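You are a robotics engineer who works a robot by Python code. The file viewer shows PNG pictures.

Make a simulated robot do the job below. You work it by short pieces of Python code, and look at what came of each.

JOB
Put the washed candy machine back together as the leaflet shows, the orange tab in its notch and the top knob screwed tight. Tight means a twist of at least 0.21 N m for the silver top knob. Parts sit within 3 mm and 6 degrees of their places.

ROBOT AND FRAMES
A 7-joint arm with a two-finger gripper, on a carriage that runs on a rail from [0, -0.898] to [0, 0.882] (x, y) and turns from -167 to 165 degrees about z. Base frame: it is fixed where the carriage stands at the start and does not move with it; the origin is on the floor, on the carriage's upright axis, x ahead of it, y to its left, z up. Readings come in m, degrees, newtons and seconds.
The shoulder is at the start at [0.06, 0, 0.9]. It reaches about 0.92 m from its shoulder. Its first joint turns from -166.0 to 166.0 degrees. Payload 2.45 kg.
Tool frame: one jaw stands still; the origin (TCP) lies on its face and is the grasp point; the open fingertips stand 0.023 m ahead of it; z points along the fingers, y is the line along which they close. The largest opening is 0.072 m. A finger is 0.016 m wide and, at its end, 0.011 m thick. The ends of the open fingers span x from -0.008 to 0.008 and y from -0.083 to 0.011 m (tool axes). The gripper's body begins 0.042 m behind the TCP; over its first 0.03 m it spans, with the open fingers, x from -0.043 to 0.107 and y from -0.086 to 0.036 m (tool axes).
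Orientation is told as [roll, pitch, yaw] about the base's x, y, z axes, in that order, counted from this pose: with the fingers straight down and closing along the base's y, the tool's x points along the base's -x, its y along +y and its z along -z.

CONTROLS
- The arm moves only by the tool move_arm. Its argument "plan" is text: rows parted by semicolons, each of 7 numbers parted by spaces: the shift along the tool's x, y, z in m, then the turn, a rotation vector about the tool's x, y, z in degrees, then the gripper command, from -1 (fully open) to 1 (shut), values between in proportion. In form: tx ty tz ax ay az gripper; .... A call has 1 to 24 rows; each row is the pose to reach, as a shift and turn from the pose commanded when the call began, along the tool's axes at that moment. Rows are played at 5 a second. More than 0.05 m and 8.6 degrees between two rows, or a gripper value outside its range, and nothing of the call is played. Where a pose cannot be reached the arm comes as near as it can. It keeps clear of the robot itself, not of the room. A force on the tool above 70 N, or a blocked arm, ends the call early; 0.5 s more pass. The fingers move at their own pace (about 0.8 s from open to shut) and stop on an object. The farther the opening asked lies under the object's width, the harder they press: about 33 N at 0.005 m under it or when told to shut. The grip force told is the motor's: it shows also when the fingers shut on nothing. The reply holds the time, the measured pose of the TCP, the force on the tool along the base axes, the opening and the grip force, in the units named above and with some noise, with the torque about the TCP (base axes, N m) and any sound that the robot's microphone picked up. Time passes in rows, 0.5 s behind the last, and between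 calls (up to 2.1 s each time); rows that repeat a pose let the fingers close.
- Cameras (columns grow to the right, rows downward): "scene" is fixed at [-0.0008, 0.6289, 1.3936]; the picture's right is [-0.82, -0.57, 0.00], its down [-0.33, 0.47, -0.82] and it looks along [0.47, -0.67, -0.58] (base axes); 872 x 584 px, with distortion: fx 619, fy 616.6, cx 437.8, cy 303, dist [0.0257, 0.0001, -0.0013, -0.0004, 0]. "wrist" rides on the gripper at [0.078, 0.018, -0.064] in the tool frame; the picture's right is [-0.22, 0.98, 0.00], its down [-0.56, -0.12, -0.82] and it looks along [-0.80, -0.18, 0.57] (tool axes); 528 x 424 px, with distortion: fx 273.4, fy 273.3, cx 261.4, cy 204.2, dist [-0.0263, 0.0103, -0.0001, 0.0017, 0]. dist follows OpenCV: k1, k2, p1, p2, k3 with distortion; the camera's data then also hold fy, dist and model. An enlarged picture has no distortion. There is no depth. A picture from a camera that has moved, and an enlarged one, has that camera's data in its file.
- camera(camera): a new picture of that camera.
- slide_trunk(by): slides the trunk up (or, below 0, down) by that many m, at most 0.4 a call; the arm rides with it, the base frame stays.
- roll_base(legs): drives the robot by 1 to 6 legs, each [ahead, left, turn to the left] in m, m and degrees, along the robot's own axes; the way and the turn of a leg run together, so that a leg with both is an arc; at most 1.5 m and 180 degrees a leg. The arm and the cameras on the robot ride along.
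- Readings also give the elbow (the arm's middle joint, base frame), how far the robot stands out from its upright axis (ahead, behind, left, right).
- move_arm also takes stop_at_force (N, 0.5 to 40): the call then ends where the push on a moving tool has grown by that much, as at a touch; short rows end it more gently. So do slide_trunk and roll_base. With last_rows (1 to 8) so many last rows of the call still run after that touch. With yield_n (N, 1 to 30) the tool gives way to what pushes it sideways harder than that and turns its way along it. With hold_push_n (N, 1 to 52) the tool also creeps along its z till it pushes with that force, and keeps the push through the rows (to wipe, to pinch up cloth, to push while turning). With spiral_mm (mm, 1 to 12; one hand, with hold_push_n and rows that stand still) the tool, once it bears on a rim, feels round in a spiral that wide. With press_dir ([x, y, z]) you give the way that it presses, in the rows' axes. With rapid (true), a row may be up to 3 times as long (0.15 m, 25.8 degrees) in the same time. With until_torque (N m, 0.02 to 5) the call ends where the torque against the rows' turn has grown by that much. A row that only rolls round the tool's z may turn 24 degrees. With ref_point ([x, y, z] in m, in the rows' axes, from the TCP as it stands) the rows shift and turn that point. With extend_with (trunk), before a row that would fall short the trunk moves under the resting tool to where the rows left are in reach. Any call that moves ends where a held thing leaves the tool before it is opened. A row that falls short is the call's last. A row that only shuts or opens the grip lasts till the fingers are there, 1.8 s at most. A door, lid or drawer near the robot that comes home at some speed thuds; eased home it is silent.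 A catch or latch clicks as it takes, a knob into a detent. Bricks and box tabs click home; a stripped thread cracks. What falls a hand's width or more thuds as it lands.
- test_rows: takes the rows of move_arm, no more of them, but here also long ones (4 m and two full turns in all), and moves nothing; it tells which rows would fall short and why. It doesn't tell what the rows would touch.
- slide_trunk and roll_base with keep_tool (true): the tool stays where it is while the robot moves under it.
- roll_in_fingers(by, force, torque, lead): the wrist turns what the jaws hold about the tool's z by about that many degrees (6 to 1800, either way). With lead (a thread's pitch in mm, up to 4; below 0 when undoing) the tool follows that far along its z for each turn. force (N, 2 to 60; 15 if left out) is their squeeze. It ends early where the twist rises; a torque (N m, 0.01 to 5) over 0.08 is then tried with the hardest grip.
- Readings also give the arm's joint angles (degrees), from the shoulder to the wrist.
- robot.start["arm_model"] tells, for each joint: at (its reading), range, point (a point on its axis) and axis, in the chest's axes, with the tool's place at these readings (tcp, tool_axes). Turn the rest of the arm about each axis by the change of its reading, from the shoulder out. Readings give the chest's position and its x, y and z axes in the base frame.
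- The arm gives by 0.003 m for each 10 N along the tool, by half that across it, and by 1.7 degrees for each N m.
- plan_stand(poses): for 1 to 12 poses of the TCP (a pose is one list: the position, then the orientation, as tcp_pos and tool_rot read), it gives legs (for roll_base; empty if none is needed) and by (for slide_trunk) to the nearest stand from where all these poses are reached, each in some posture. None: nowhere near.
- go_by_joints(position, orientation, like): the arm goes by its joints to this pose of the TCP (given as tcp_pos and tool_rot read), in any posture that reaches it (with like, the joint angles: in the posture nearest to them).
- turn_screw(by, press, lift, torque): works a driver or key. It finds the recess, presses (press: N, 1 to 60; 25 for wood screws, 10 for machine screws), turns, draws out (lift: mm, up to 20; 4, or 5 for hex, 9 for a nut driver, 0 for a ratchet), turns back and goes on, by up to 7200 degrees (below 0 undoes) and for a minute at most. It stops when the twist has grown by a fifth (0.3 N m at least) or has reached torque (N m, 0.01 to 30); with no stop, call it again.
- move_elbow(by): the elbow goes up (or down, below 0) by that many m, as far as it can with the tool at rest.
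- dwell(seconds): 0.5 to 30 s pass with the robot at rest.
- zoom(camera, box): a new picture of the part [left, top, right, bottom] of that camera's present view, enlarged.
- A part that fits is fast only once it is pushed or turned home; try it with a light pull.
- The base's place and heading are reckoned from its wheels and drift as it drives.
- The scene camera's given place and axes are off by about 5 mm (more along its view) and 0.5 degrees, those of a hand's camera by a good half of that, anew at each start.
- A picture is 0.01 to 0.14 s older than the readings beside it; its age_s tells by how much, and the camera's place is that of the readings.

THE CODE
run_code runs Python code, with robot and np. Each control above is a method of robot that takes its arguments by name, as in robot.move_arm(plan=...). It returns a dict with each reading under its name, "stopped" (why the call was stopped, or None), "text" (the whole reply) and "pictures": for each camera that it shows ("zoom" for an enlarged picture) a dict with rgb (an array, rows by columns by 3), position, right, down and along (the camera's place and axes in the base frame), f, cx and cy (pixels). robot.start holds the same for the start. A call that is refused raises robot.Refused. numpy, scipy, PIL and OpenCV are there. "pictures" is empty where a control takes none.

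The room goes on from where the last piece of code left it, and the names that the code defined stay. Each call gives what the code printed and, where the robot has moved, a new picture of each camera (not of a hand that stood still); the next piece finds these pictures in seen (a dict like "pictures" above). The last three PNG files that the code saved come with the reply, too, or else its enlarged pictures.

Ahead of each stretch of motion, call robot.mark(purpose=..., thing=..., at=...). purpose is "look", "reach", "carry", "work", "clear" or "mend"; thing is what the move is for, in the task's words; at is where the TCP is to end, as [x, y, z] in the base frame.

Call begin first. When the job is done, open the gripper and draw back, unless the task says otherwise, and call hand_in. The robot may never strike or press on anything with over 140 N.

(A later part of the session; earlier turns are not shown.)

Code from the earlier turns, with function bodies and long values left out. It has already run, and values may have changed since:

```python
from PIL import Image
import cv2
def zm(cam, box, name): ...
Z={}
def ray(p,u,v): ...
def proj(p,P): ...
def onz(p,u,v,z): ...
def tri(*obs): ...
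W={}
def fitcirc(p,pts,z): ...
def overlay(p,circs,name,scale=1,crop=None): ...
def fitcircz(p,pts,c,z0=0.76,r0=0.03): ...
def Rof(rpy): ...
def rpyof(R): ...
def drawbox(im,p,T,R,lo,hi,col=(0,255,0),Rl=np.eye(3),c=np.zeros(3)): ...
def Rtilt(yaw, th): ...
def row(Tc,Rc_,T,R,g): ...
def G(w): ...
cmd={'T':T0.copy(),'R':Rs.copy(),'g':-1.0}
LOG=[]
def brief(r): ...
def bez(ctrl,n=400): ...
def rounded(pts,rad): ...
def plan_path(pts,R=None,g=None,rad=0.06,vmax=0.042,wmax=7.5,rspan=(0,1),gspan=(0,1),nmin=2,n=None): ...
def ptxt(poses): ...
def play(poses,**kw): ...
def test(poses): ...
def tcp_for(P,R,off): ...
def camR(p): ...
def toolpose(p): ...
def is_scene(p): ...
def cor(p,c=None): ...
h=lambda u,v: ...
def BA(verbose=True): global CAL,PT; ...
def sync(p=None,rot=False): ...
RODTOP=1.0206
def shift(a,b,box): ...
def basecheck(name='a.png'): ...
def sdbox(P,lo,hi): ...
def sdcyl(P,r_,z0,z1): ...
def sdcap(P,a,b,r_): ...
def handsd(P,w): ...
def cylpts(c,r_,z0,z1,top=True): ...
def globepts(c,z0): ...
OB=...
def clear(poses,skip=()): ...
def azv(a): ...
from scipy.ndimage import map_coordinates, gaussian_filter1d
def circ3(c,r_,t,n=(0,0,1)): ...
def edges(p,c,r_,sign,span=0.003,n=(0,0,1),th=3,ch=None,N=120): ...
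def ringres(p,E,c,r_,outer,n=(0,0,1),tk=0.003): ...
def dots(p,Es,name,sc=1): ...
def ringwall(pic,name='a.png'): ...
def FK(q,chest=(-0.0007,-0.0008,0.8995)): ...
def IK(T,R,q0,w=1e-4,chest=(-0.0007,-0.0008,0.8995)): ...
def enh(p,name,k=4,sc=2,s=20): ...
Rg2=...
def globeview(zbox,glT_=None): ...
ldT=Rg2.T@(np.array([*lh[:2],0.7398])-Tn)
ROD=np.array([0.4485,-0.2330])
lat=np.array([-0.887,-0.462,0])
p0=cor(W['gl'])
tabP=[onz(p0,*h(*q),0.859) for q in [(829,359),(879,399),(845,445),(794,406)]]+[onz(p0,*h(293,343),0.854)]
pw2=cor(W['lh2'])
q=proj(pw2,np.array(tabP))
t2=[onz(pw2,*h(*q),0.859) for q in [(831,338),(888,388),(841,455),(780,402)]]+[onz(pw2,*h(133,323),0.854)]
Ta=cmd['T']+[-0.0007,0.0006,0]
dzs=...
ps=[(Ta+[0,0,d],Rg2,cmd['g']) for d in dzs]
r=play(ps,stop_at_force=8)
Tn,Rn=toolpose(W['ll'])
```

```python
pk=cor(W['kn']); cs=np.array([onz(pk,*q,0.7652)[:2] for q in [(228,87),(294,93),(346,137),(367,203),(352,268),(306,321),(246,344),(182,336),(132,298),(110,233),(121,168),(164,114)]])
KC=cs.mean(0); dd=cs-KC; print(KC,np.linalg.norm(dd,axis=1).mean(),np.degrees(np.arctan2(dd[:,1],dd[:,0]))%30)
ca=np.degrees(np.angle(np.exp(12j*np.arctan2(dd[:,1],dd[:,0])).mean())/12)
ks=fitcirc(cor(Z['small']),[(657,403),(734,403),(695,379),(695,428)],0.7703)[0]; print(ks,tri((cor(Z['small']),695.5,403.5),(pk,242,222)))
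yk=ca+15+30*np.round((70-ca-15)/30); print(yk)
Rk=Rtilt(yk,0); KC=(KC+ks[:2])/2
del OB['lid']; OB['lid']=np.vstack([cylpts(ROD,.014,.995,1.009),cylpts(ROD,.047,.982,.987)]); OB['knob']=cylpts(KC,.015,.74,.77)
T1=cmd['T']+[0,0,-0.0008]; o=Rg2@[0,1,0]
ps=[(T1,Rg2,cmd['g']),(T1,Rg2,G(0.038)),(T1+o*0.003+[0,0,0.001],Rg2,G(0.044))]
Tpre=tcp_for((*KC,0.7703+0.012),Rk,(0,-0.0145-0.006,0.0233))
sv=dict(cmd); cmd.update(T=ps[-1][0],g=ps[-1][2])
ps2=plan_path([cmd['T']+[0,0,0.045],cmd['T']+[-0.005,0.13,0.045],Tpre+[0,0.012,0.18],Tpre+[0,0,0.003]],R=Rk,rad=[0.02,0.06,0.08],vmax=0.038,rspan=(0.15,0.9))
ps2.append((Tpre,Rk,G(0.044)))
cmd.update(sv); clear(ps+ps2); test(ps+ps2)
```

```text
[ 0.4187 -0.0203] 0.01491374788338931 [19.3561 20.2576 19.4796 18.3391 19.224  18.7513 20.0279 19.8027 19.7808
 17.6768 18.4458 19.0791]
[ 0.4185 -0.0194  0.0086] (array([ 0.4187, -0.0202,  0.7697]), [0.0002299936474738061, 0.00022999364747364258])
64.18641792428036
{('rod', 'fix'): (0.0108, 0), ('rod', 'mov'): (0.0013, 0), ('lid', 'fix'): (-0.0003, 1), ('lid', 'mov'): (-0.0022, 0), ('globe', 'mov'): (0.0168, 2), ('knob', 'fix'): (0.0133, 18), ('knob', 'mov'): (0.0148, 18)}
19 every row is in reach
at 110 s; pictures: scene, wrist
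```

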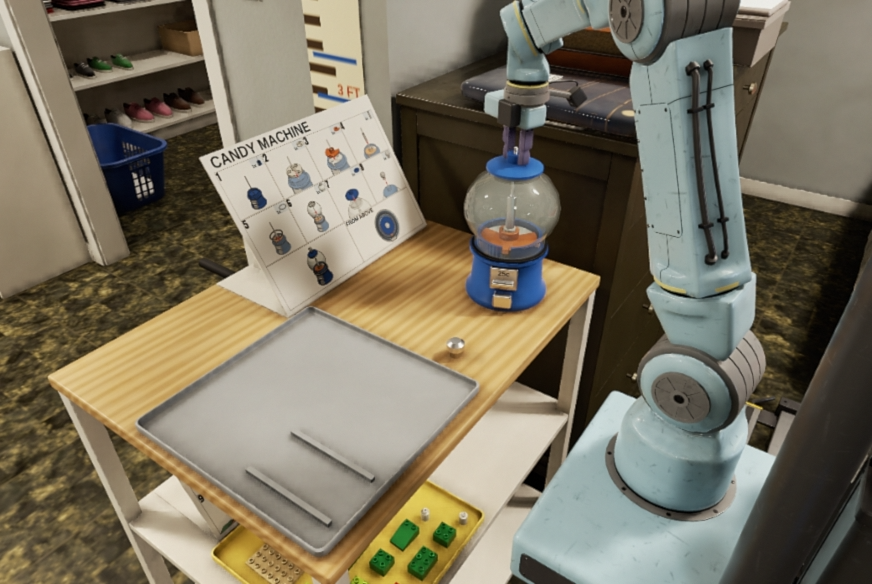

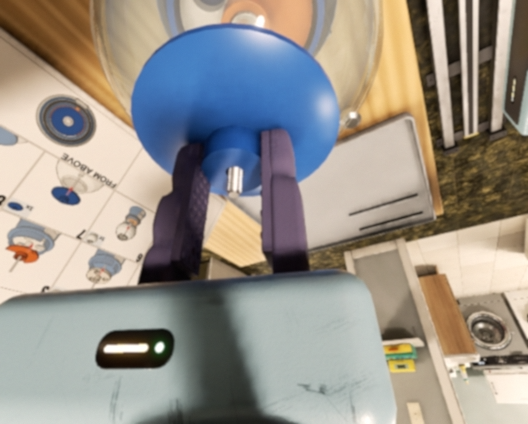

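```python
LIDREF=dict(cmdT=cmd['T'].copy(),q=r['joint angles'],chest=r['chest position'])
W['ll2']=zm('wrist',[190,130,290,210],'c.png')
robot.mark(purpose='clear',thing='blue lid',at=list(map(float,ps[-1][0])))
r=play(ps)
robot.mark(purpose='reach',thing='silver top knob',at=list(map(float,Tpre)))
r=play(ps2)
W['kp']=zm('wrist',[160,55,300,170],'a.png')
Z['t']=zm('scene',[460,125,570,215],'b.png')
print(toolpose(W['kp'])[0]-Tpre, FK(r['joint angles'],np.array(r['chest position']))[0]+[.0003,-.0008,0]-Tpre)
overlay(cor(W['kp']),[(*KC,0.7703,0.0086),(*KC,0.7652,0.0149),(*KC,0.7555,0.0149)],'a.png',2)
```

```text
{'time': 111.5, 'tcp_pos': [0.4305, -0.2279, 1.0214], 'tool_rot': [0.0, 0.0, 69.7], 'wrist_force': [-0.3, 0.0, 0.3], 'wrist_torque': [-0.03, 0.0, 0.04], 'width': 0.0446, 'gripper_force': 0.0, 'joint angles': [5.2, 13.9, -32.2, 100.0, -15.3, 81.0, -132.4], 'stopped': None}
  EXTRA {"joints allow a turn about the tool's z of": [360.0, -40.0]}
  meas-cmd mm [-1.9542  0.4315 -0.1968] deg [ 0.   0.  -0.3]
{'time': 115.1, 'tcp_pos': [0.3999, -0.0117, 0.805], 'tool_rot': [0.3, -0.1, 63.9], 'wrist_force': [0.0, -0.5, 0.0], 'wrist_torque': [0.02, 0.01, -0.01], 'width': 0.0446, 'gripper_force': 0.0, 'joint angles': [-11.1, 20.7, -15.3, 136.1, 5.9, 28.5, -86.6], 'stopped': None}
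  EXTRA {"joints allow a turn about the tool's z of": [360.0, -150.0]}
  meas-cmd mm [-0.2596 -0.7605 -0.6   ] deg [ 0.2212  0.226  -0.2862]
[-0.0001  0.0007 -0.0004] [ 0.0006 -0.0002  0.0003]
at 115 s; pictures: scene, wrist, c.png, b.png, a.png
```

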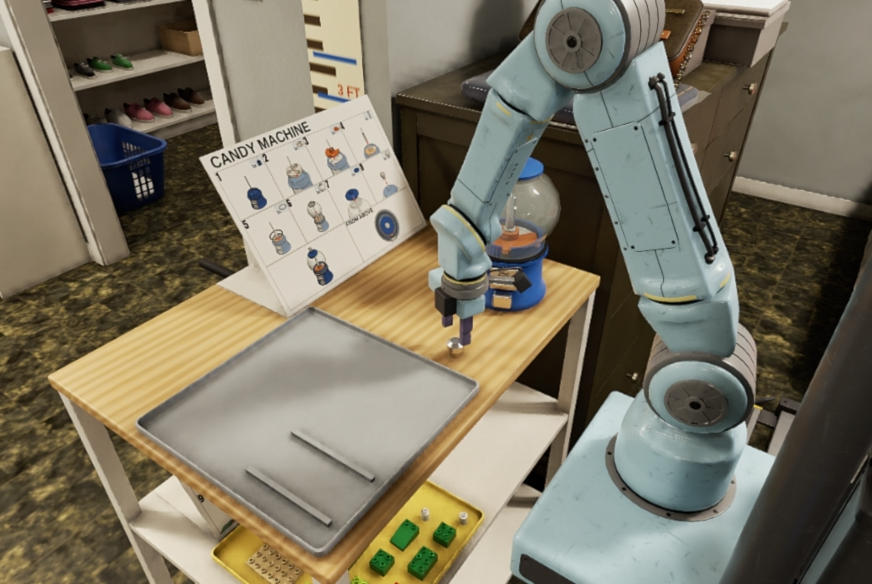

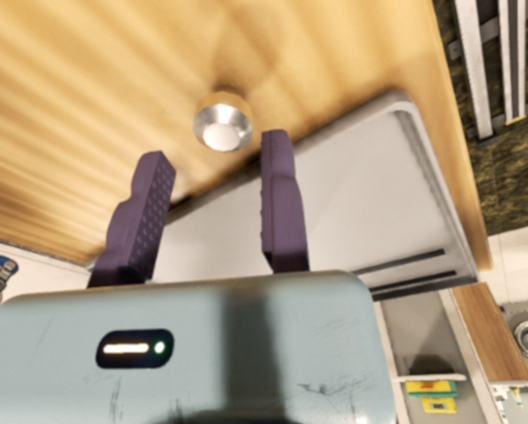

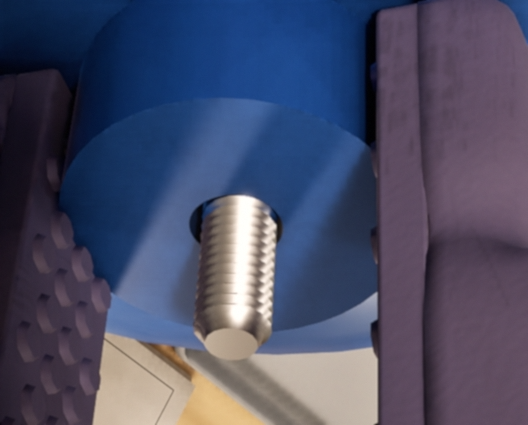

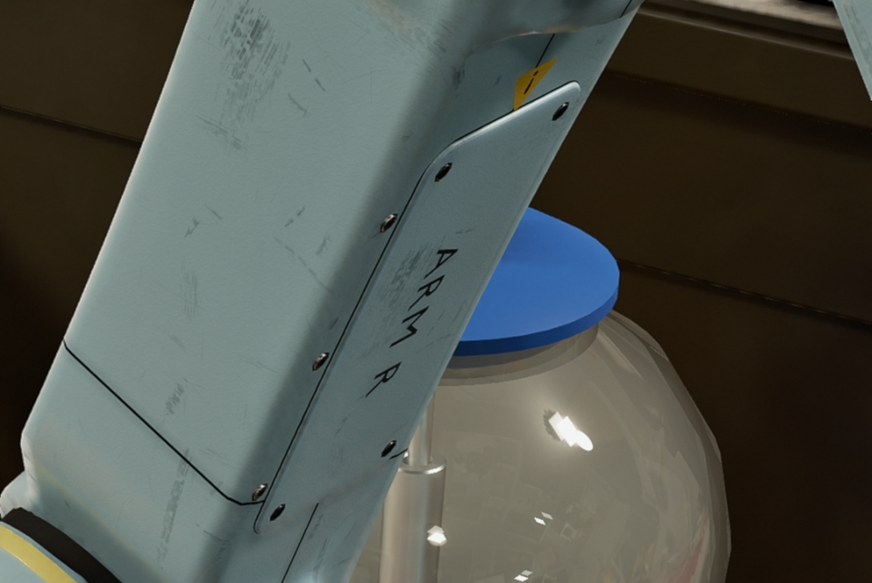

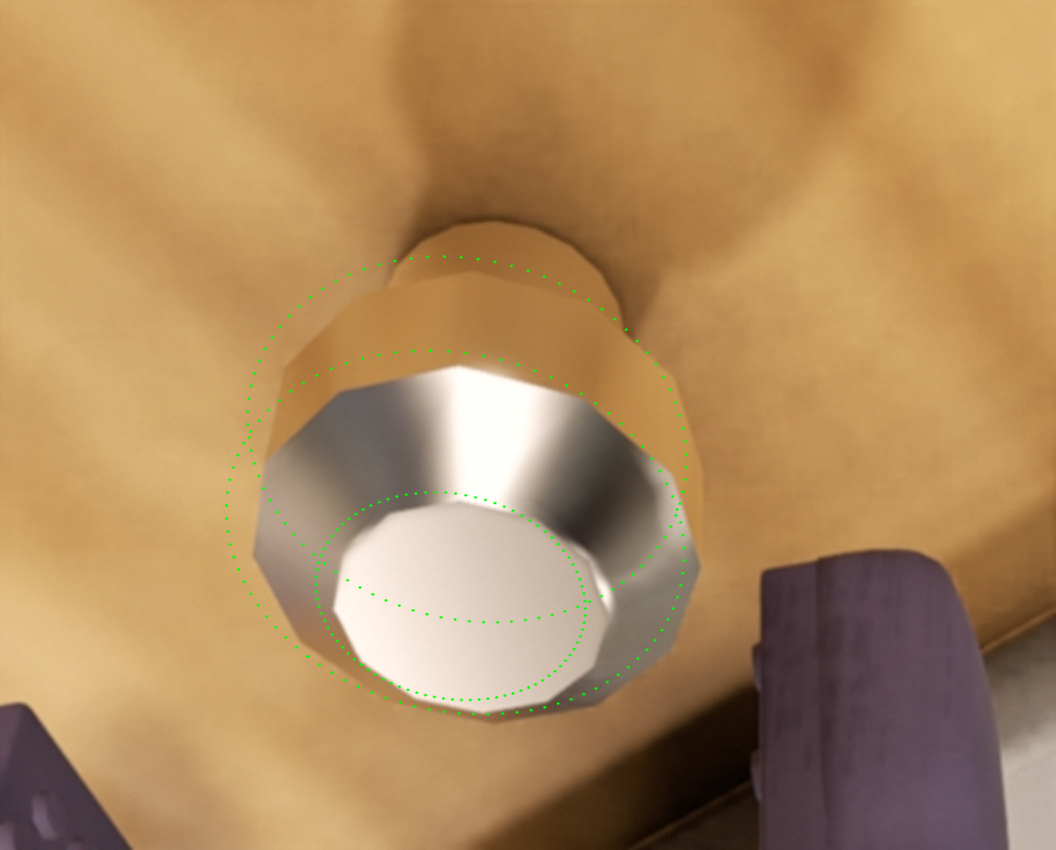

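```python
pk=cor(W['kp']); Tn,Rn=toolpose(W['kp'])
E=np.array([h(*q) for q in [(459,365),(577,394),(669,471),(699,567),(669,657),(597,707),(495,723),(300,643),(253,554),(266,463),(341,391)]])
for z in (0.764,0.765,0.766): 
    c=fitcirc(pk,E,z)[0]; print(z,c*1e3,Rn.T@(np.array([*c[:2],z])-Tn))
c=fitcirc(pk,E,0.7646)[0]; rel=Rn.T@(np.array([*c[:2],0.7646])-Tn)
want=np.array([0,-0.0150,0.0095])
Tg=cmd['T']+Rk@(rel-want); o=Rk@[0,1,0]; print(Tg)
ps=plan_path([Tg+o*0.003+[0,0,0.004],Tg],vmax=0.011,rad=0.01)+[(Tg,Rk,G(0.019))]*2
robot.mark(purpose='reach',thing='silver top knob',at=list(map(float,Tg)))
r=play(ps)
W['kg']=zm('wrist',[170,100,300,205],'a.png')
Image.fromarray(cv2.resize(W['kg']['rgb'],None,fx=2,fy=2,interpolation=cv2.INTER_CUBIC)).save('a.png')
Z['kg']=zm('scene',[420,310,495,370],'b.png')
print(toolpose(W['kg'])[0]-Tg,FK(r['joint angles'],np.array(r['chest position']))[0]+[.0003,-.0008,0]-Tg)
```

```text
0.764 [419.1062 -17.598   15.0151] [-0.0017 -0.0205  0.0411]
0.765 [418.4459 -18.1472  14.8736] [-0.0009 -0.0201  0.0401]
0.766 [417.7856 -18.6964  14.732 ] [-0.0001 -0.0198  0.0391]
[ 0.4054 -0.0122  0.7746]
{'time': 117.0, 'tcp_pos': [0.4051, -0.0128, 0.7739], 'tool_rot': [0.4, -0.1, 63.9], 'wrist_force': [0.4, 0.7, 0.2], 'wrist_torque': [0.01, 0.01, -0.02], 'width': 0.0283, 'gripper_force': 29.9, 'joint angles': [-7.9, 25.7, -11.9, 136.3, 10.2, 22.5, -87.6], 'stopped': None}
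  EXTRA {'mean force': [-0.21, 0.24, 0.08], "joints allow a turn about the tool's z of": [360.0, -160.0]}
  meas-cmd mm [-0.3247 -0.6295 -0.6792] deg [ 0.265   0.3159 -0.2861]
[ 0.0002 -0.0002 -0.0002] [ 0.0003  0.0001 -0.0002]
at 117 s; pictures: scene, wrist, a.png, b.png
```

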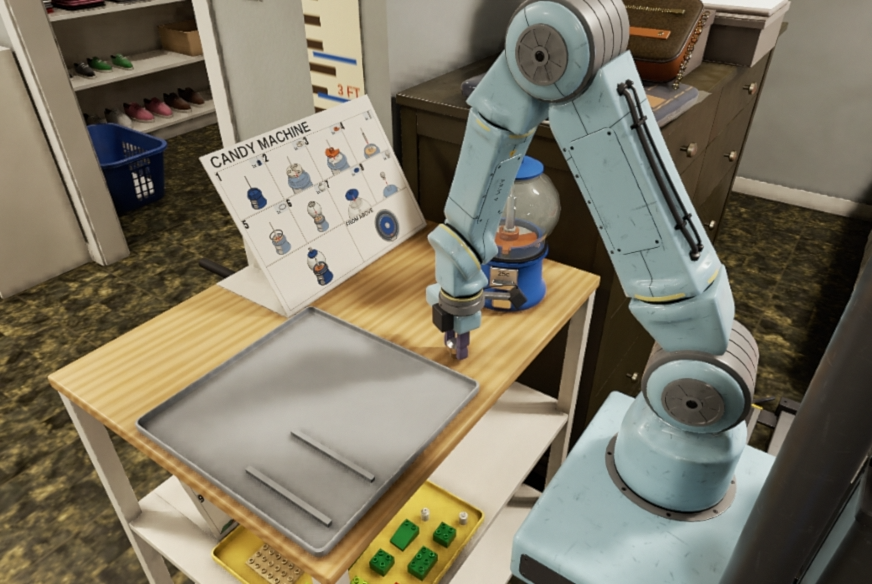

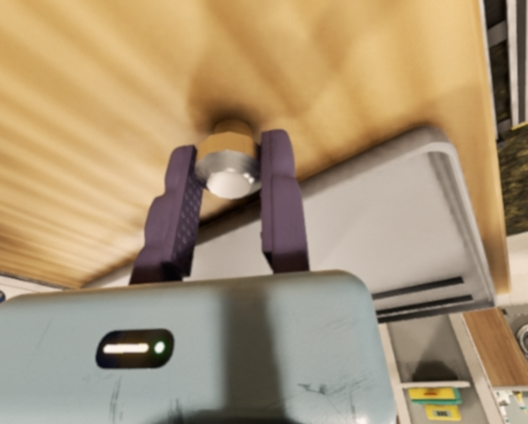

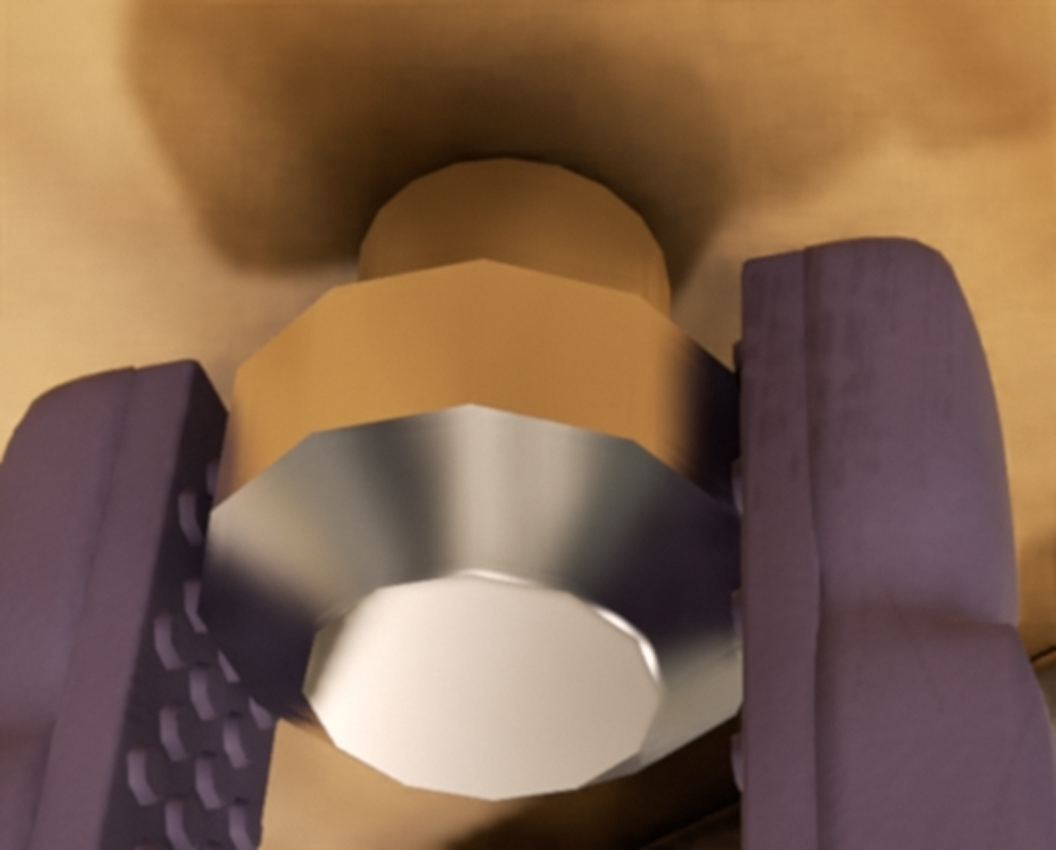

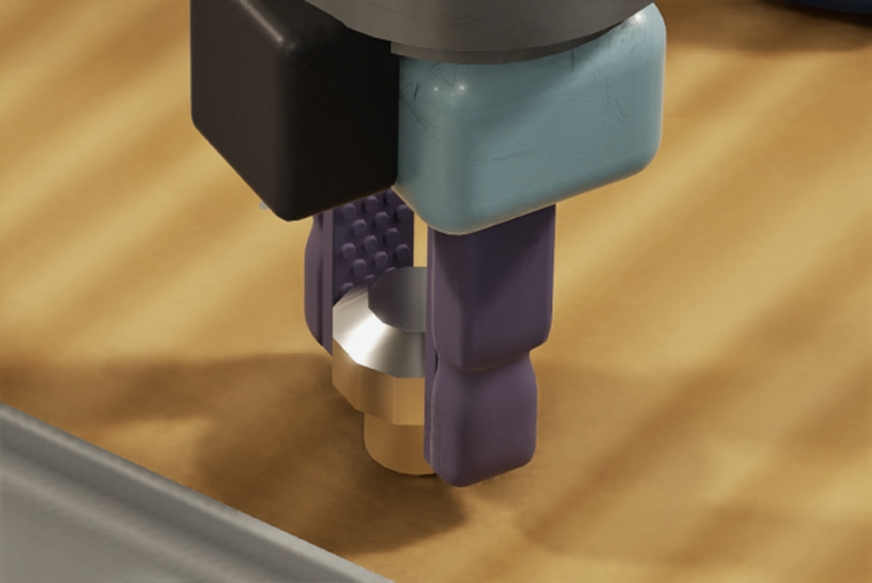

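```python
def intool(pic):
    q=cor(pic); T,R=toolpose(pic); q=dict(q); q['position']=R.T@(q['position']-T)
    for k in ('right','down','along'): q[k]=R.T@q[k]
    return q
pk=intool(W['kg']); E=[h(*q) for q in [(470,404),(632,440),(312,433),(212,513),(636,773),(198,610)]]
for z in (0.008,0.009,0.010): print(z,fitcirc(pk,E,z)[0]*1e3, fitcirc(pk,[h(*q) for q in [(500,157),(400,192),(600,181),(362,245),(660,248)]],z+0.025)[0]*1e3,fitcirc(pk,[h(*q) for q in [(305,690),(335,745),(407,787),(497,800),(580,789),(643,750),(664,693),(385,586)]],z-0.0051)[0]*1e3)
pl=intool(W['ll2']); print('rod in tool at lid',[onz(pl,231,343,z)*1e3 for z in (0,0.0005,0.001)],onz(pl,237,222,0.0123)*1e3)
knT=np.array([-0.0002,-0.0142,0.0345])
rodcmd=LIDREF['cmdT']+Rg2@onz(pl,231,343,0.0005); print(rodcmd)
Th=tcp_for((*rodcmd[:2],RODTOP+0.005),Rk,knT)
ps=plan_path([cmd['T']+[0,0.005,0.17],Th+[-0.012,0.10,0.02],Th+[0,0,0.018],Th+[0,0,0.003]],rad=[0.09,0.07,0.02],vmax=0.038)
ps+=[(Th+[0,0,0.001],Rk,cmd['g']),(Th,Rk,cmd['g'])]
clear(ps,skip=('knob',)); test(ps)
print([round(float(min(sdcyl(OB[k]-(T+R@knT),0.015,0,0.03).min() for k in ('rod','globe','lid'))),3) for T,R,_ in ps])
```

```text
0.008 [  1.2282 -13.5559  14.7413] [  1.365  -13.6771   8.7668] [  1.4076 -13.4994   8.8718]
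0.009 [  0.1314 -13.9764  14.9433] [  0.5494 -13.9915   8.8562] [  0.2309 -13.9507   9.0025]
0.01 [ -0.9655 -14.3969  15.1452] [ -0.2663 -14.306    8.9457] [ -0.9457 -14.402    9.1332]
rod in tool at lid [array([ -0.9917, -12.2701,   0.    ]), array([ -1.6247, -12.4963,   0.5   ]), array([ -2.2578, -12.7226,   1.    ])] [ -1.1586 -12.5365  12.3   ]
[ 0.4476 -0.2321  1.0209]
{('rod', 'mov'): (0.0161, 16)}
17 every row is in reach
[0.158, 0.148, 0.136, 0.127, 0.119, 0.109, 0.096, 0.084, 0.076, 0.066, 0.057, 0.043, 0.024, 0.018, 0.008, 0.006, 0.005]
at 117 s; pictures: scene, wrist
```

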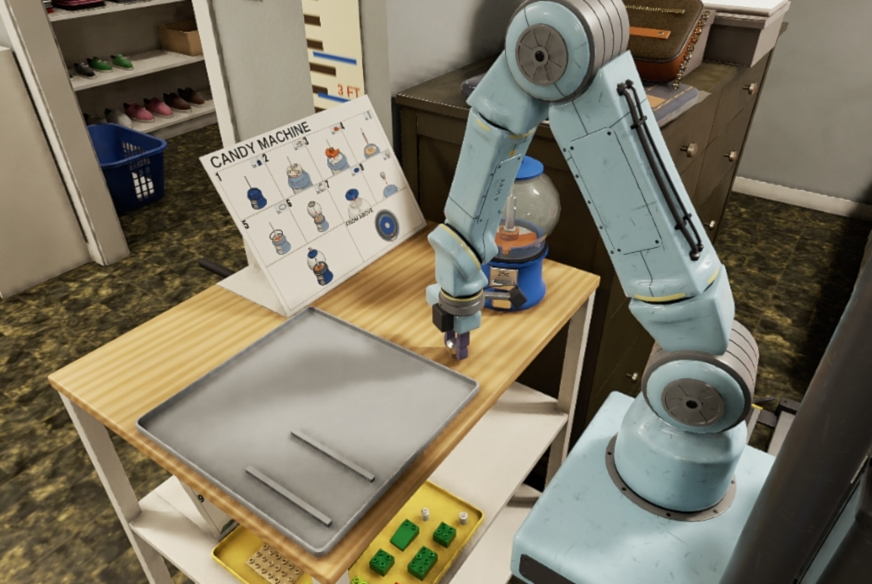

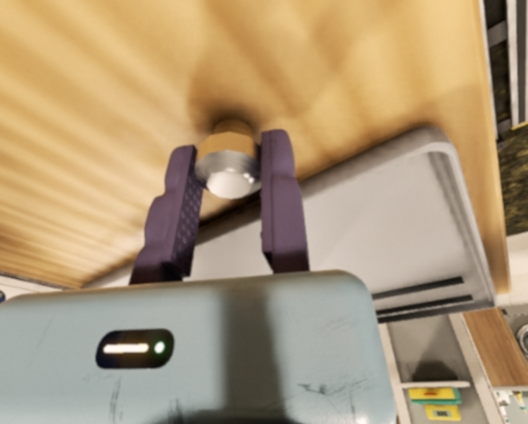

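```python
robot.mark(purpose='carry',thing='silver top knob',at=list(map(float,Th+[0,0,-0.008])))
r=play(ps)
W['kh']=zm('wrist',[130,10,350,200],'a.png')
Image.fromarray(cv2.resize(W['kh']['rgb'],None,fx=2,fy=2,interpolation=cv2.INTER_CUBIC)).save('a.png')
Z['kh']=zm('scene',[485,115,548,180],'b.png')
def fkoff(r): return FK(r['joint angles'],np.array(r['chest position']))[0]+[.0003,-.0008,0]
print(toolpose(W['kh'])[0]-Th,fkoff(r)-Th)
```

```text
{'time': 120.8, 'tcp_pos': [0.4341, -0.2258, 1.0619], 'tool_rot': [0.4, -0.1, 63.9], 'wrist_force': [-0.2, 0.3, -0.5], 'wrist_torque': [-0.01, 0.0, 0.02], 'width': 0.0283, 'gripper_force': 30.6, 'joint angles': [3.9, 12.7, -33.2, 94.3, -19.4, 89.8, -128.9], 'stopped': None}
  EXTRA {"joints allow a turn about the tool's z of": [360.0, -50.0]}
  meas-cmd mm [-0.6015  0.3015  1.8   ] deg [ 0.265   0.3159 -0.2861]
[-0.0006  0.0009  0.0023] [-0.      0.0006  0.0013]
at 121 s; pictures: scene, wrist, a.png, b.png
```

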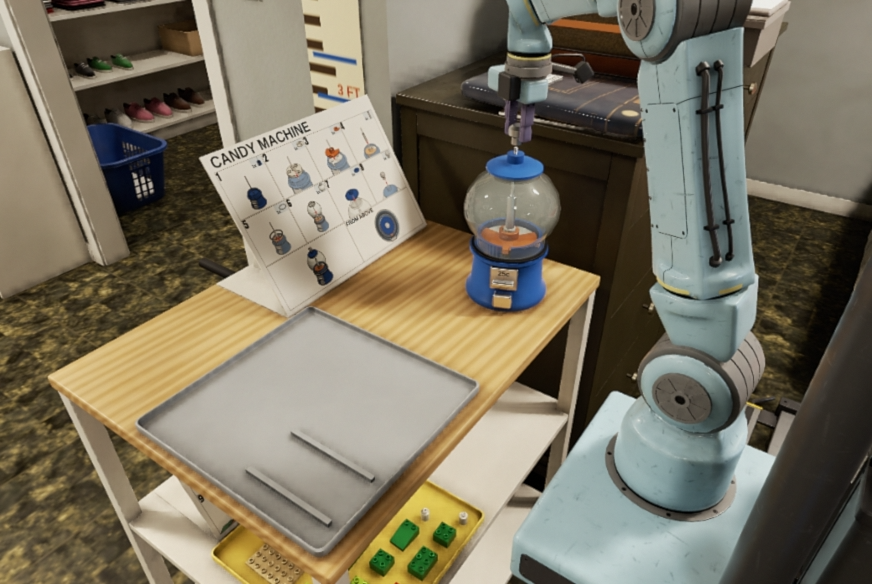

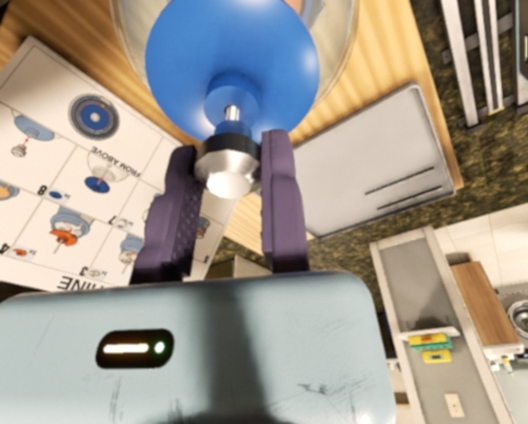

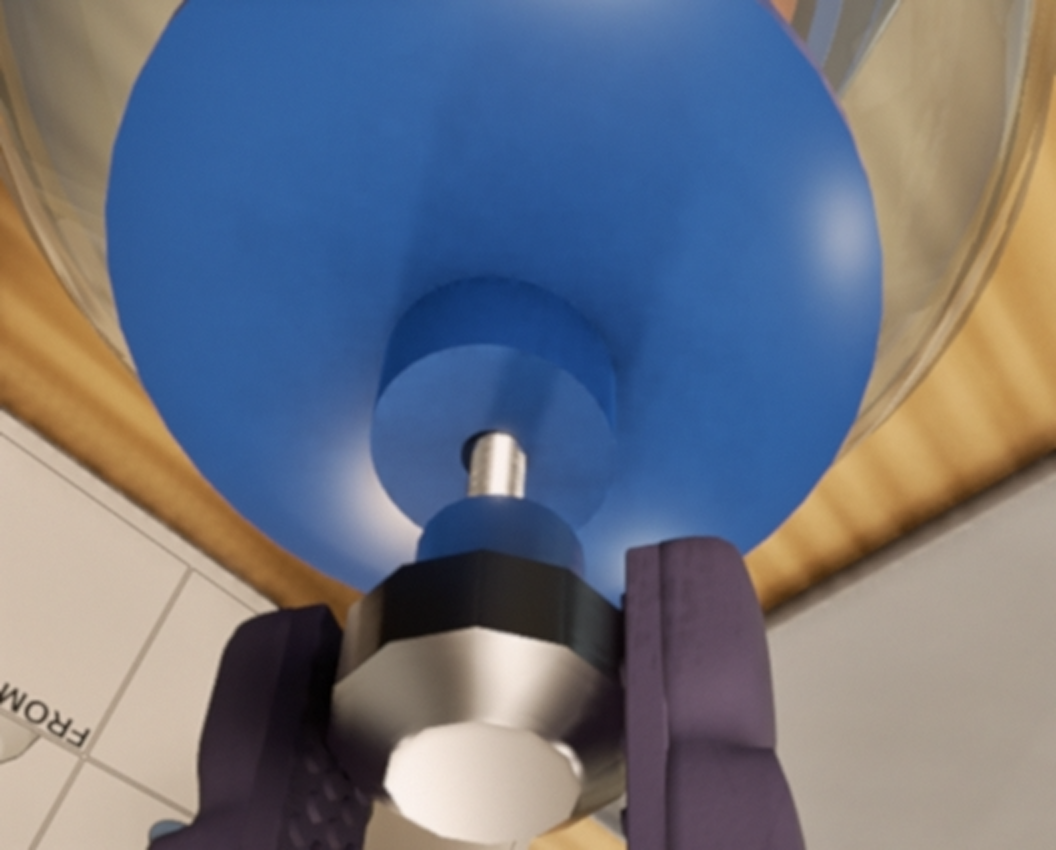

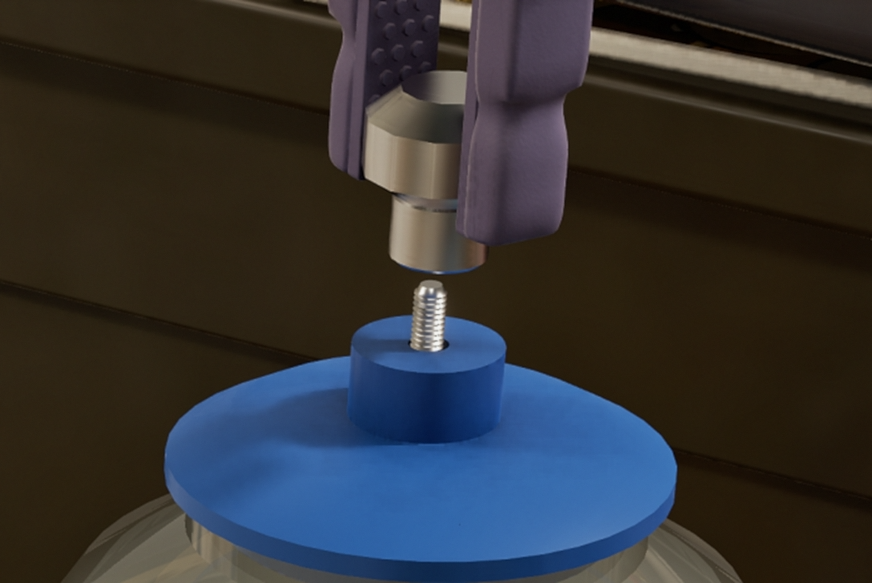

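```python
pk=intool(W['kh'])
for z in (0.0515,0.0525,0.0535):
    print(z,'rod',onz(pk,498,457,z)*1e3,'hub',fitcirc(pk,[h(*q) for q in [(371,432),(480,344),(615,458),(400,372),(570,374),(400,510),(595,515)]],z)[0]*1e3)
print('stem',fitcirc(pk,[h(*q) for q in [(495,495),(440,512),(555,514),(418,548),(582,558)]],0.0345)[0]*1e3)
rod_t=onz(pk,498,457,0.0525); stem=fitcirc(pk,[h(*q) for q in [(495,495),(440,512),(555,514),(418,548),(582,558)]],0.0345)[0]
v=rod_t[:2]-pk['position'][:2]; nrm=np.array([-v[1],v[0],0])/np.linalg.norm(v)
a1=(Rk@nrm)[:2]; b1=nrm[:2]@(rod_t[:2]-stem[:2]); a2=lat[:2]; b2=-0.0009
print(a1,b1,a2,b2,np.linalg.solve([a1,a2],[b1,b2]), 'wrist only',Rk@[*(rod_t[:2]-stem[:2]),0])
pz=cor(Z['sh2']); zs=np.arange(1.0072,1.0175,0.00005); q=proj(pz,np.array([[0.4483,-0.2332,z] for z in zs])); g=Z['sh2']['rgb'].mean(2)
prof=sum(map_coordinates(g,[q[:,1]+6,q[:,0]+dx],order=1) for dx in range(-8,9)); prof=prof-gaussian_filter1d(prof,20)
F=np.abs(np.fft.rfft(prof*np.hanning(len(prof)),8192)); print('pitch mm',0.05/np.fft.rfftfreq(8192)[F.argmax()])
```

```text
0.0515 rod [-110.7622   42.894    51.5   ] hub [  1.0498 -15.802   13.8485]
0.0525 rod [-112.4108   43.1151   52.5   ] hub [  0.361  -16.0847  13.9674]
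0.0535 rod [-114.0594   43.3362   53.5   ] hub [ -0.3279 -16.3675  14.0863]
stem [  0.088  -14.2428   8.6801]
[ 0.9501 -0.3119] -0.041897500632985474 [-0.887 -0.462] -0.0009 [-0.0267  0.0531] wrist only [-0.0026  0.1262  0.    ]
pitch mm 1.8204444444444445
at 121 s; pictures: none, as the robot has not moved
```

```python
rod_t=onz(pk,*h(498,457),0.0527); print(rod_t*1e3)
v=rod_t[:2]-pk['position'][:2]; nrm=np.array([-v[1],v[0],0])/np.linalg.norm(v)
a1=(Rk@nrm)[:2]; b1=nrm[:2]@(rod_t[:2]-stem[:2]); a2=lat[:2]; b2=-0.0009
print(a1,b1,a2,b2,np.linalg.solve([a1,a2],[b1,b2])*1e3, 'wrist only',Rk@[*(rod_t[:2]-stem[:2]),0]*1e3)
Image.fromarray(cv2.resize(Z['sh2']['rgb'][335:500,350:470],None,fx=5,fy=5,interpolation=cv2.INTER_CUBIC)).save('a.png')
print(proj(pz,np.array([[0.4483,-0.2332,z] for z in (1.01,1.02)])))
```

```text
[  0.163  -15.6367  52.7   ]
[ 0.6716 -0.741 ] 0.0013205565204039945 [-0.887 -0.462] -0.0009 [ 1.3199 -0.586 ] wrist only [ 1.2222 -0.6745  0.    ]
[[403.9756 450.796 ]
 [410.5491 360.6355]]
at 121 s; pictures: a.png
```

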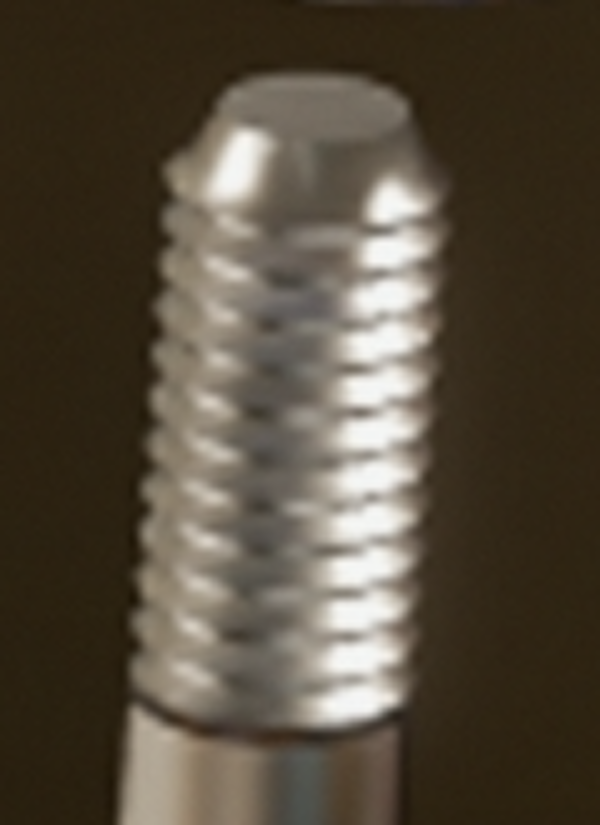

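```python
cmd['R']=Rof([0.35,-0.08,63.9]); Rk=Rtilt(63.9,0)
knT=np.array([0.0001,-0.0142,0.0345])
B=cmd['T']+cmd['R']@knT+[0.00125,-0.0006,0]
dzs=[-.001,-.003,-.0045,-.0057,-.0069,-.0081,-.0093,-.0105,-.0117,-.0129,-.0141,-.0153,-.0165,-.0177]
ps=[(tcp_for(B+[0,0,d],Rk,knT),Rk,cmd['g']) for d in dzs]
z0=fkoff(r)
r=play(ps,stop_at_force=5)
print(fkoff(r)-z0)
W['kh2']=zm('wrist',[130,10,350,200],'a.png')
Z['kh2']=zm('scene',[485,115,548,180],'b.png')
```

```text
{'time': 123.4, 'tcp_pos': [0.4354, -0.2258, 1.0461], 'tool_rot': [0.0, 0.3, 64.1], 'wrist_force': [0.2, 0.3, 0.0], 'wrist_torque': [0.03, 0.02, 0.03], 'width': 0.0283, 'gripper_force': 30.2, 'joint angles': [4.0, 13.1, -33.0, 96.1, -18.1, 86.8, -127.8], 'stopped': "stopped in row 10: the force on the tool changed by as much as was asked; the commanded pose now lies on the row's line, as far along as the tool got"}
  EXTRA {"joints allow a turn about the tool's z of": [360.0, -50.0], 'stopped in row 10': "the force on the tool changed by as much as was asked; the commanded pose now lies on the row's line, as far along as the tool got"}
time: 123.4
tcp_pos: [0.4354, -0.2258, 1.0461]
tool_rot: [0.0, 0.3, 64.1]
wrist_force: [0.2, 0.3, 0.0]
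wrist_torque: [0.03, 0.02, 0.03]
width: 0.0283
gripper_force: 30.2
joint angles: [4.0, 13.1, -33.0, 96.1, -18.1, 86.8, -127.8]
elbow: [0.1851, -0.03, 1.2878]
joints allow a turn about the tool's z of: [360.0, -50.0]
trunk travel left (down, up): [-0.383, 0.207]
robot x, y, heading: [0.0, 0.0006, -0.3]
stands out: [0.515, 0.228, 1.092, 1.108]
chest position: [-0.0002, 0.0005, 0.9005]
chest axes: [[1.0, 0.0, 0.0], [0.0, 1.0, 0.0], [0.0, 0.0, 1.0]]
stopped in row 10: the force on the tool changed by as much as was asked; the commanded pose now lies on the row's line, as far along as the tool got
[ 0.0009 -0.0005 -0.0129]
at 123 s; pictures: scene, wrist, a.png, b.png
```

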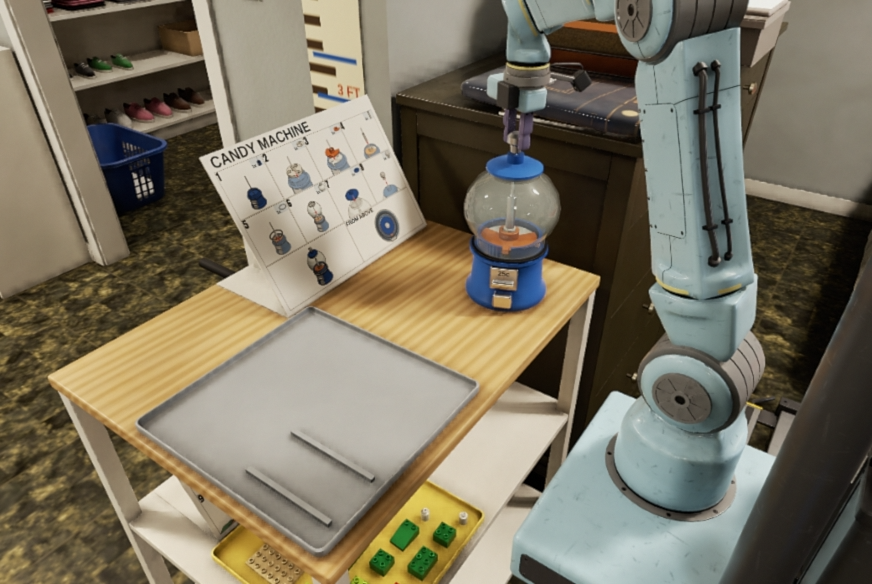

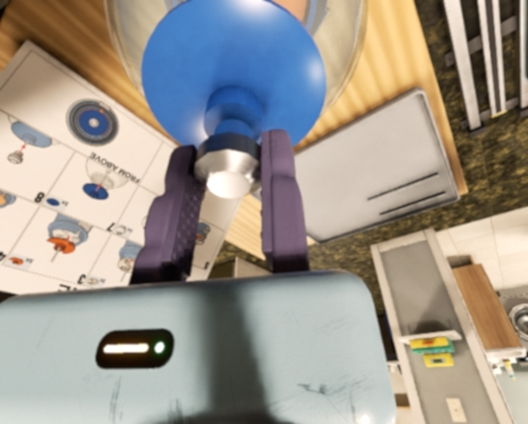

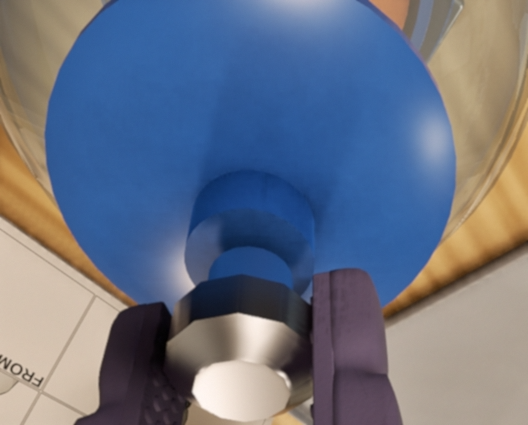

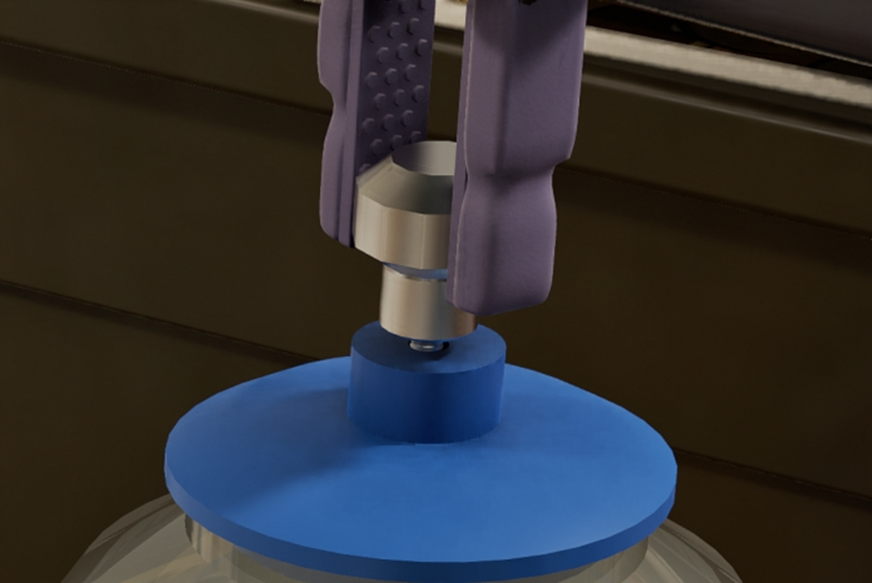

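```python
zA=fkoff(r); Rk_now=Rof(r['tool_rot']); axisA=zA+Rk_now@knT; print(axisA)
robot.mark(purpose='work',thing='silver top knob',at=list(map(float,tcp_for(axisA,Rtilt(64-180,0),knT))))
angs=[8,24,44,64,84,104,124,144,162,175,180]
try:
    r=robot.move_arm(plan=';'.join(f'0 0 0 0 0 {a} {cmd["g"]:.3f}' for a in angs),ref_point=[0.0001,-0.0142,0.0],hold_push_n=4,until_torque=0.2)
    LOG.append(r); print(r['text'])
    print(fkoff(r)+Rof(r['tool_rot'])@knT-axisA)
except robot.Refused as e: print('refused',e)
W['k3']=zm('wrist',[130,10,350,200],'a.png')
Z['k3']=zm('scene',[485,115,548,180],'b.png')
```

```text
[ 0.4482 -0.2325  1.014 ]
refused row 2 steps farther than a row can; nothing moved
at 123 s; pictures: scene, wrist, a.png, b.png
```

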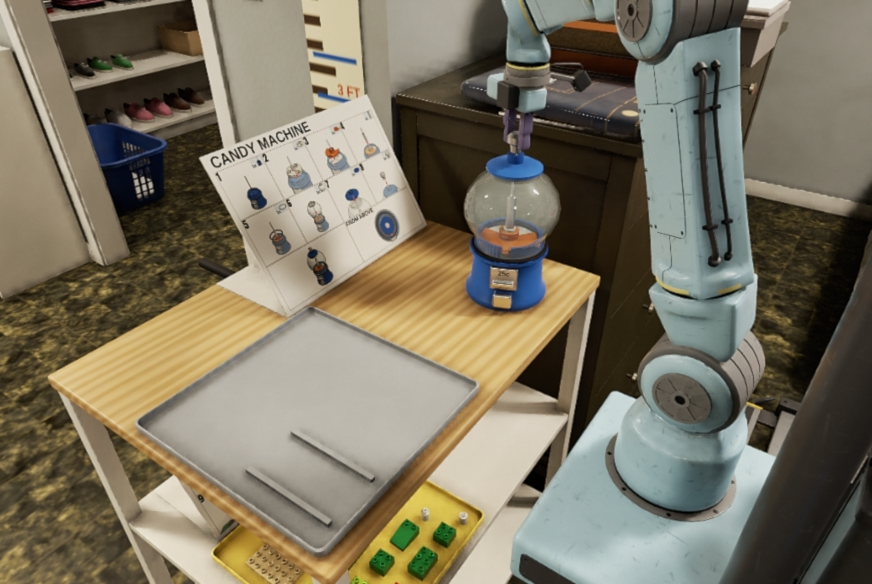

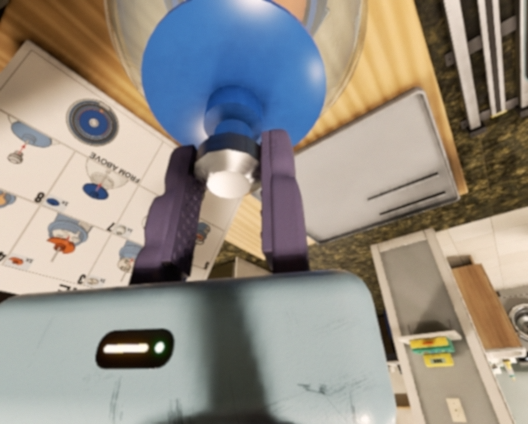

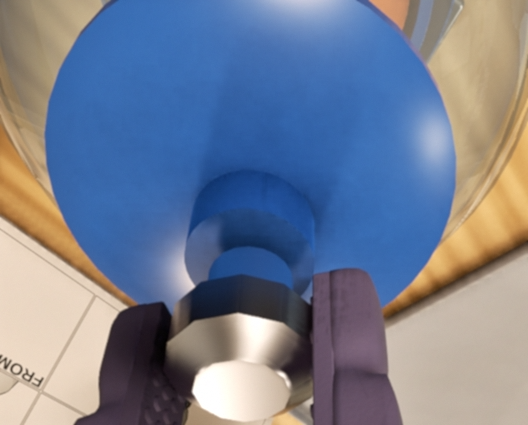

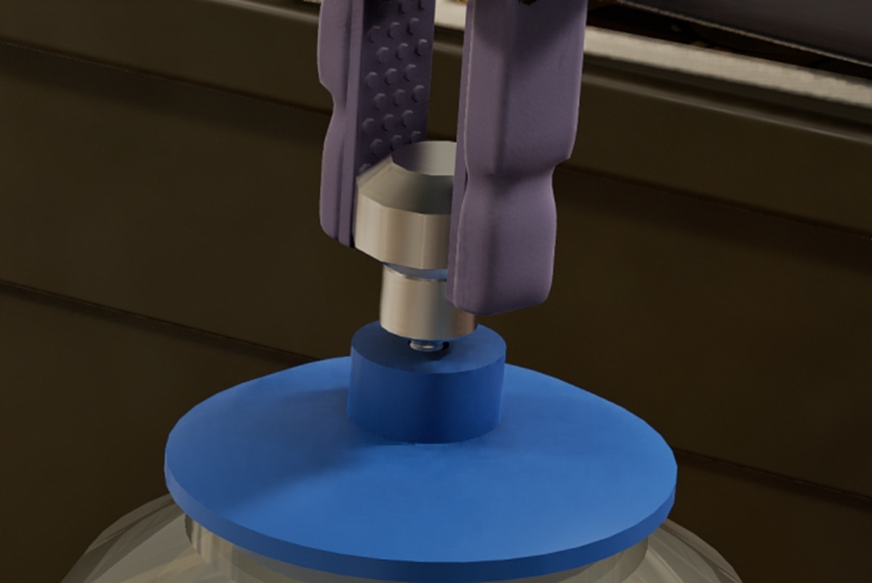

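```python
angs=np.linspace(0,120,16)[1:]
robot.mark(purpose='work',thing='silver top knob',at=list(map(float,tcp_for(axisA,Rtilt(64-120,0),knT))))
r=robot.move_arm(plan=';'.join(f'0 0 0 0 0 {a:.2f} {cmd["g"]:.3f}' for a in angs),ref_point=[0.0001,-0.0142,0.0],hold_push_n=4,until_torque=0.2)
LOG.append(r); print(r['text'])
print(fkoff(r)+Rof(r['tool_rot'])@knT-axisA)
W['k3']=zm('wrist',[130,10,350,200],'a.png')
Z['k3']=zm('scene',[485,115,548,180],'b.png')
```

```text
time: 126.8
tcp_pos: [0.4599, -0.2255, 1.0481]
tool_rot: [-0.1, -0.3, -55.7]
wrist_force: [0.5, 0.7, 2.0]
wrist_torque: [-0.03, 0.06, 0.03]
width: 0.0283
gripper_force: 29.7
joint angles: [-10.0, 20.2, -52.8, 92.3, -10.2, 89.9, -16.0]
elbow: [0.223, -0.0008, 1.2736]
joints allow a turn about the tool's z of: [280.0, -170.0]
trunk travel left (down, up): [-0.383, 0.207]
robot x, y, heading: [0.0, 0.0006, -0.3]
stands out: [0.519, 0.228, 1.092, 1.108]
chest position: [-0.0003, 0.0006, 0.9005]
chest axes: [[1.0, -0.0001, 0.0002], [0.0001, 1.0, -0.0001], [-0.0002, 0.0001, 1.0]]
[ 0.0006 -0.0003 -0.0008]
at 127 s; pictures: scene, wrist, a.png, b.png
```

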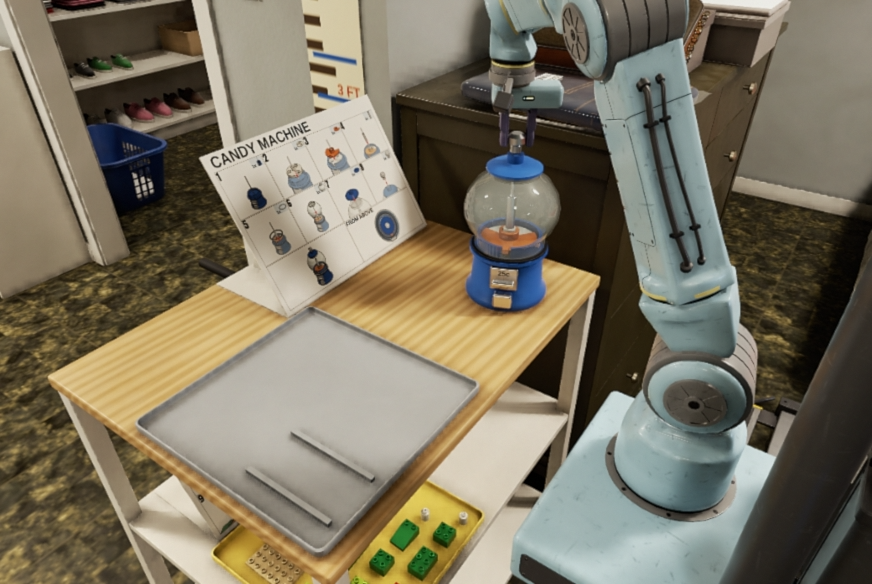

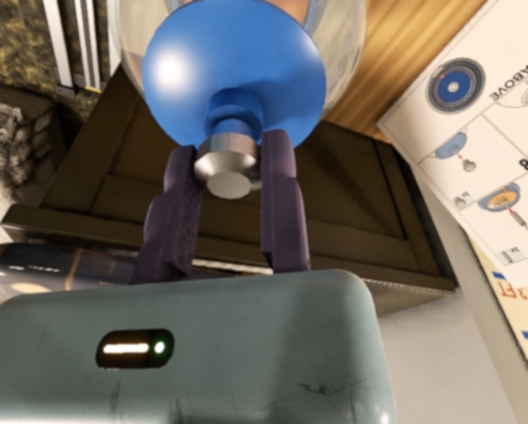

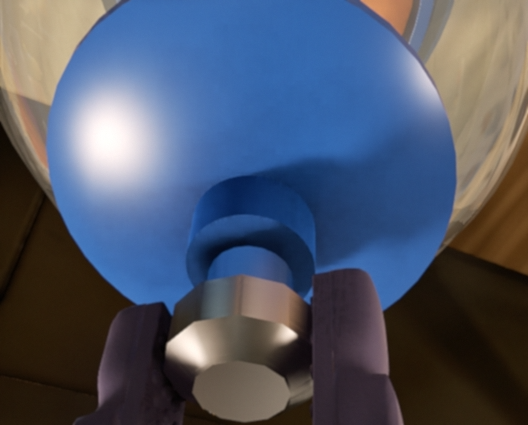

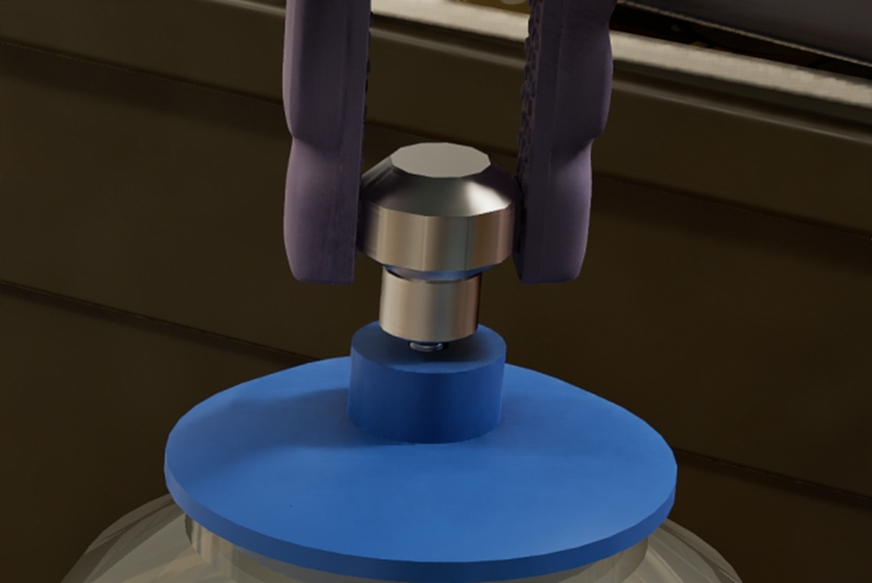

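```python
def axis(r): return fkoff(r)+Rof(r['tool_rot'])@[0,-r['width']/2,0.0345]
r=robot.roll_in_fingers(by=15,force=15,lead=1.0); LOG.append(r); print(r['text']); print(axis(r)-axisA)
Z['k4']=zm('scene',[485,115,548,180],'b.png')
b=basecheck('a.png')
```

```text
time: 129.0
tcp_pos: [0.4615, -0.2244, 1.0469]
tool_rot: [0.1, -0.2, -70.8]
wrist_force: [1.0, 0.0, -0.1]
mean force: [1.51, -1.64, 1.24]
wrist_torque: [-0.02, 0.01, 0.01]
width: 0.0442
gripper_force: 0.0
joint angles: [-10.2, 20.6, -53.3, 92.3, -9.7, 89.9, -1.3]
elbow: [0.2252, -0.0017, 1.2732]
trunk travel left (down, up): [-0.383, 0.207]
robot x, y, heading: [0.0, 0.0007, -0.3]
stands out: [0.52, 0.228, 1.092, 1.108]
chest position: [-0.0002, 0.0005, 0.9006]
chest axes: [[1.0, 0.0001, 0.0], [-0.0001, 1.0, 0.0], [0.0, 0.0, 1.0]]
fingers rolled: 15.0
strokes: 1
[-0.0073  0.0001 -0.0024]
base shift px (0.37mm/px): coin (-0.01, 0.0, 0.999) right (-0.02, 0.41, 0.998) left (-0.03, 0.0, 0.999)
at 129 s; pictures: scene, wrist, b.png, a.png
```

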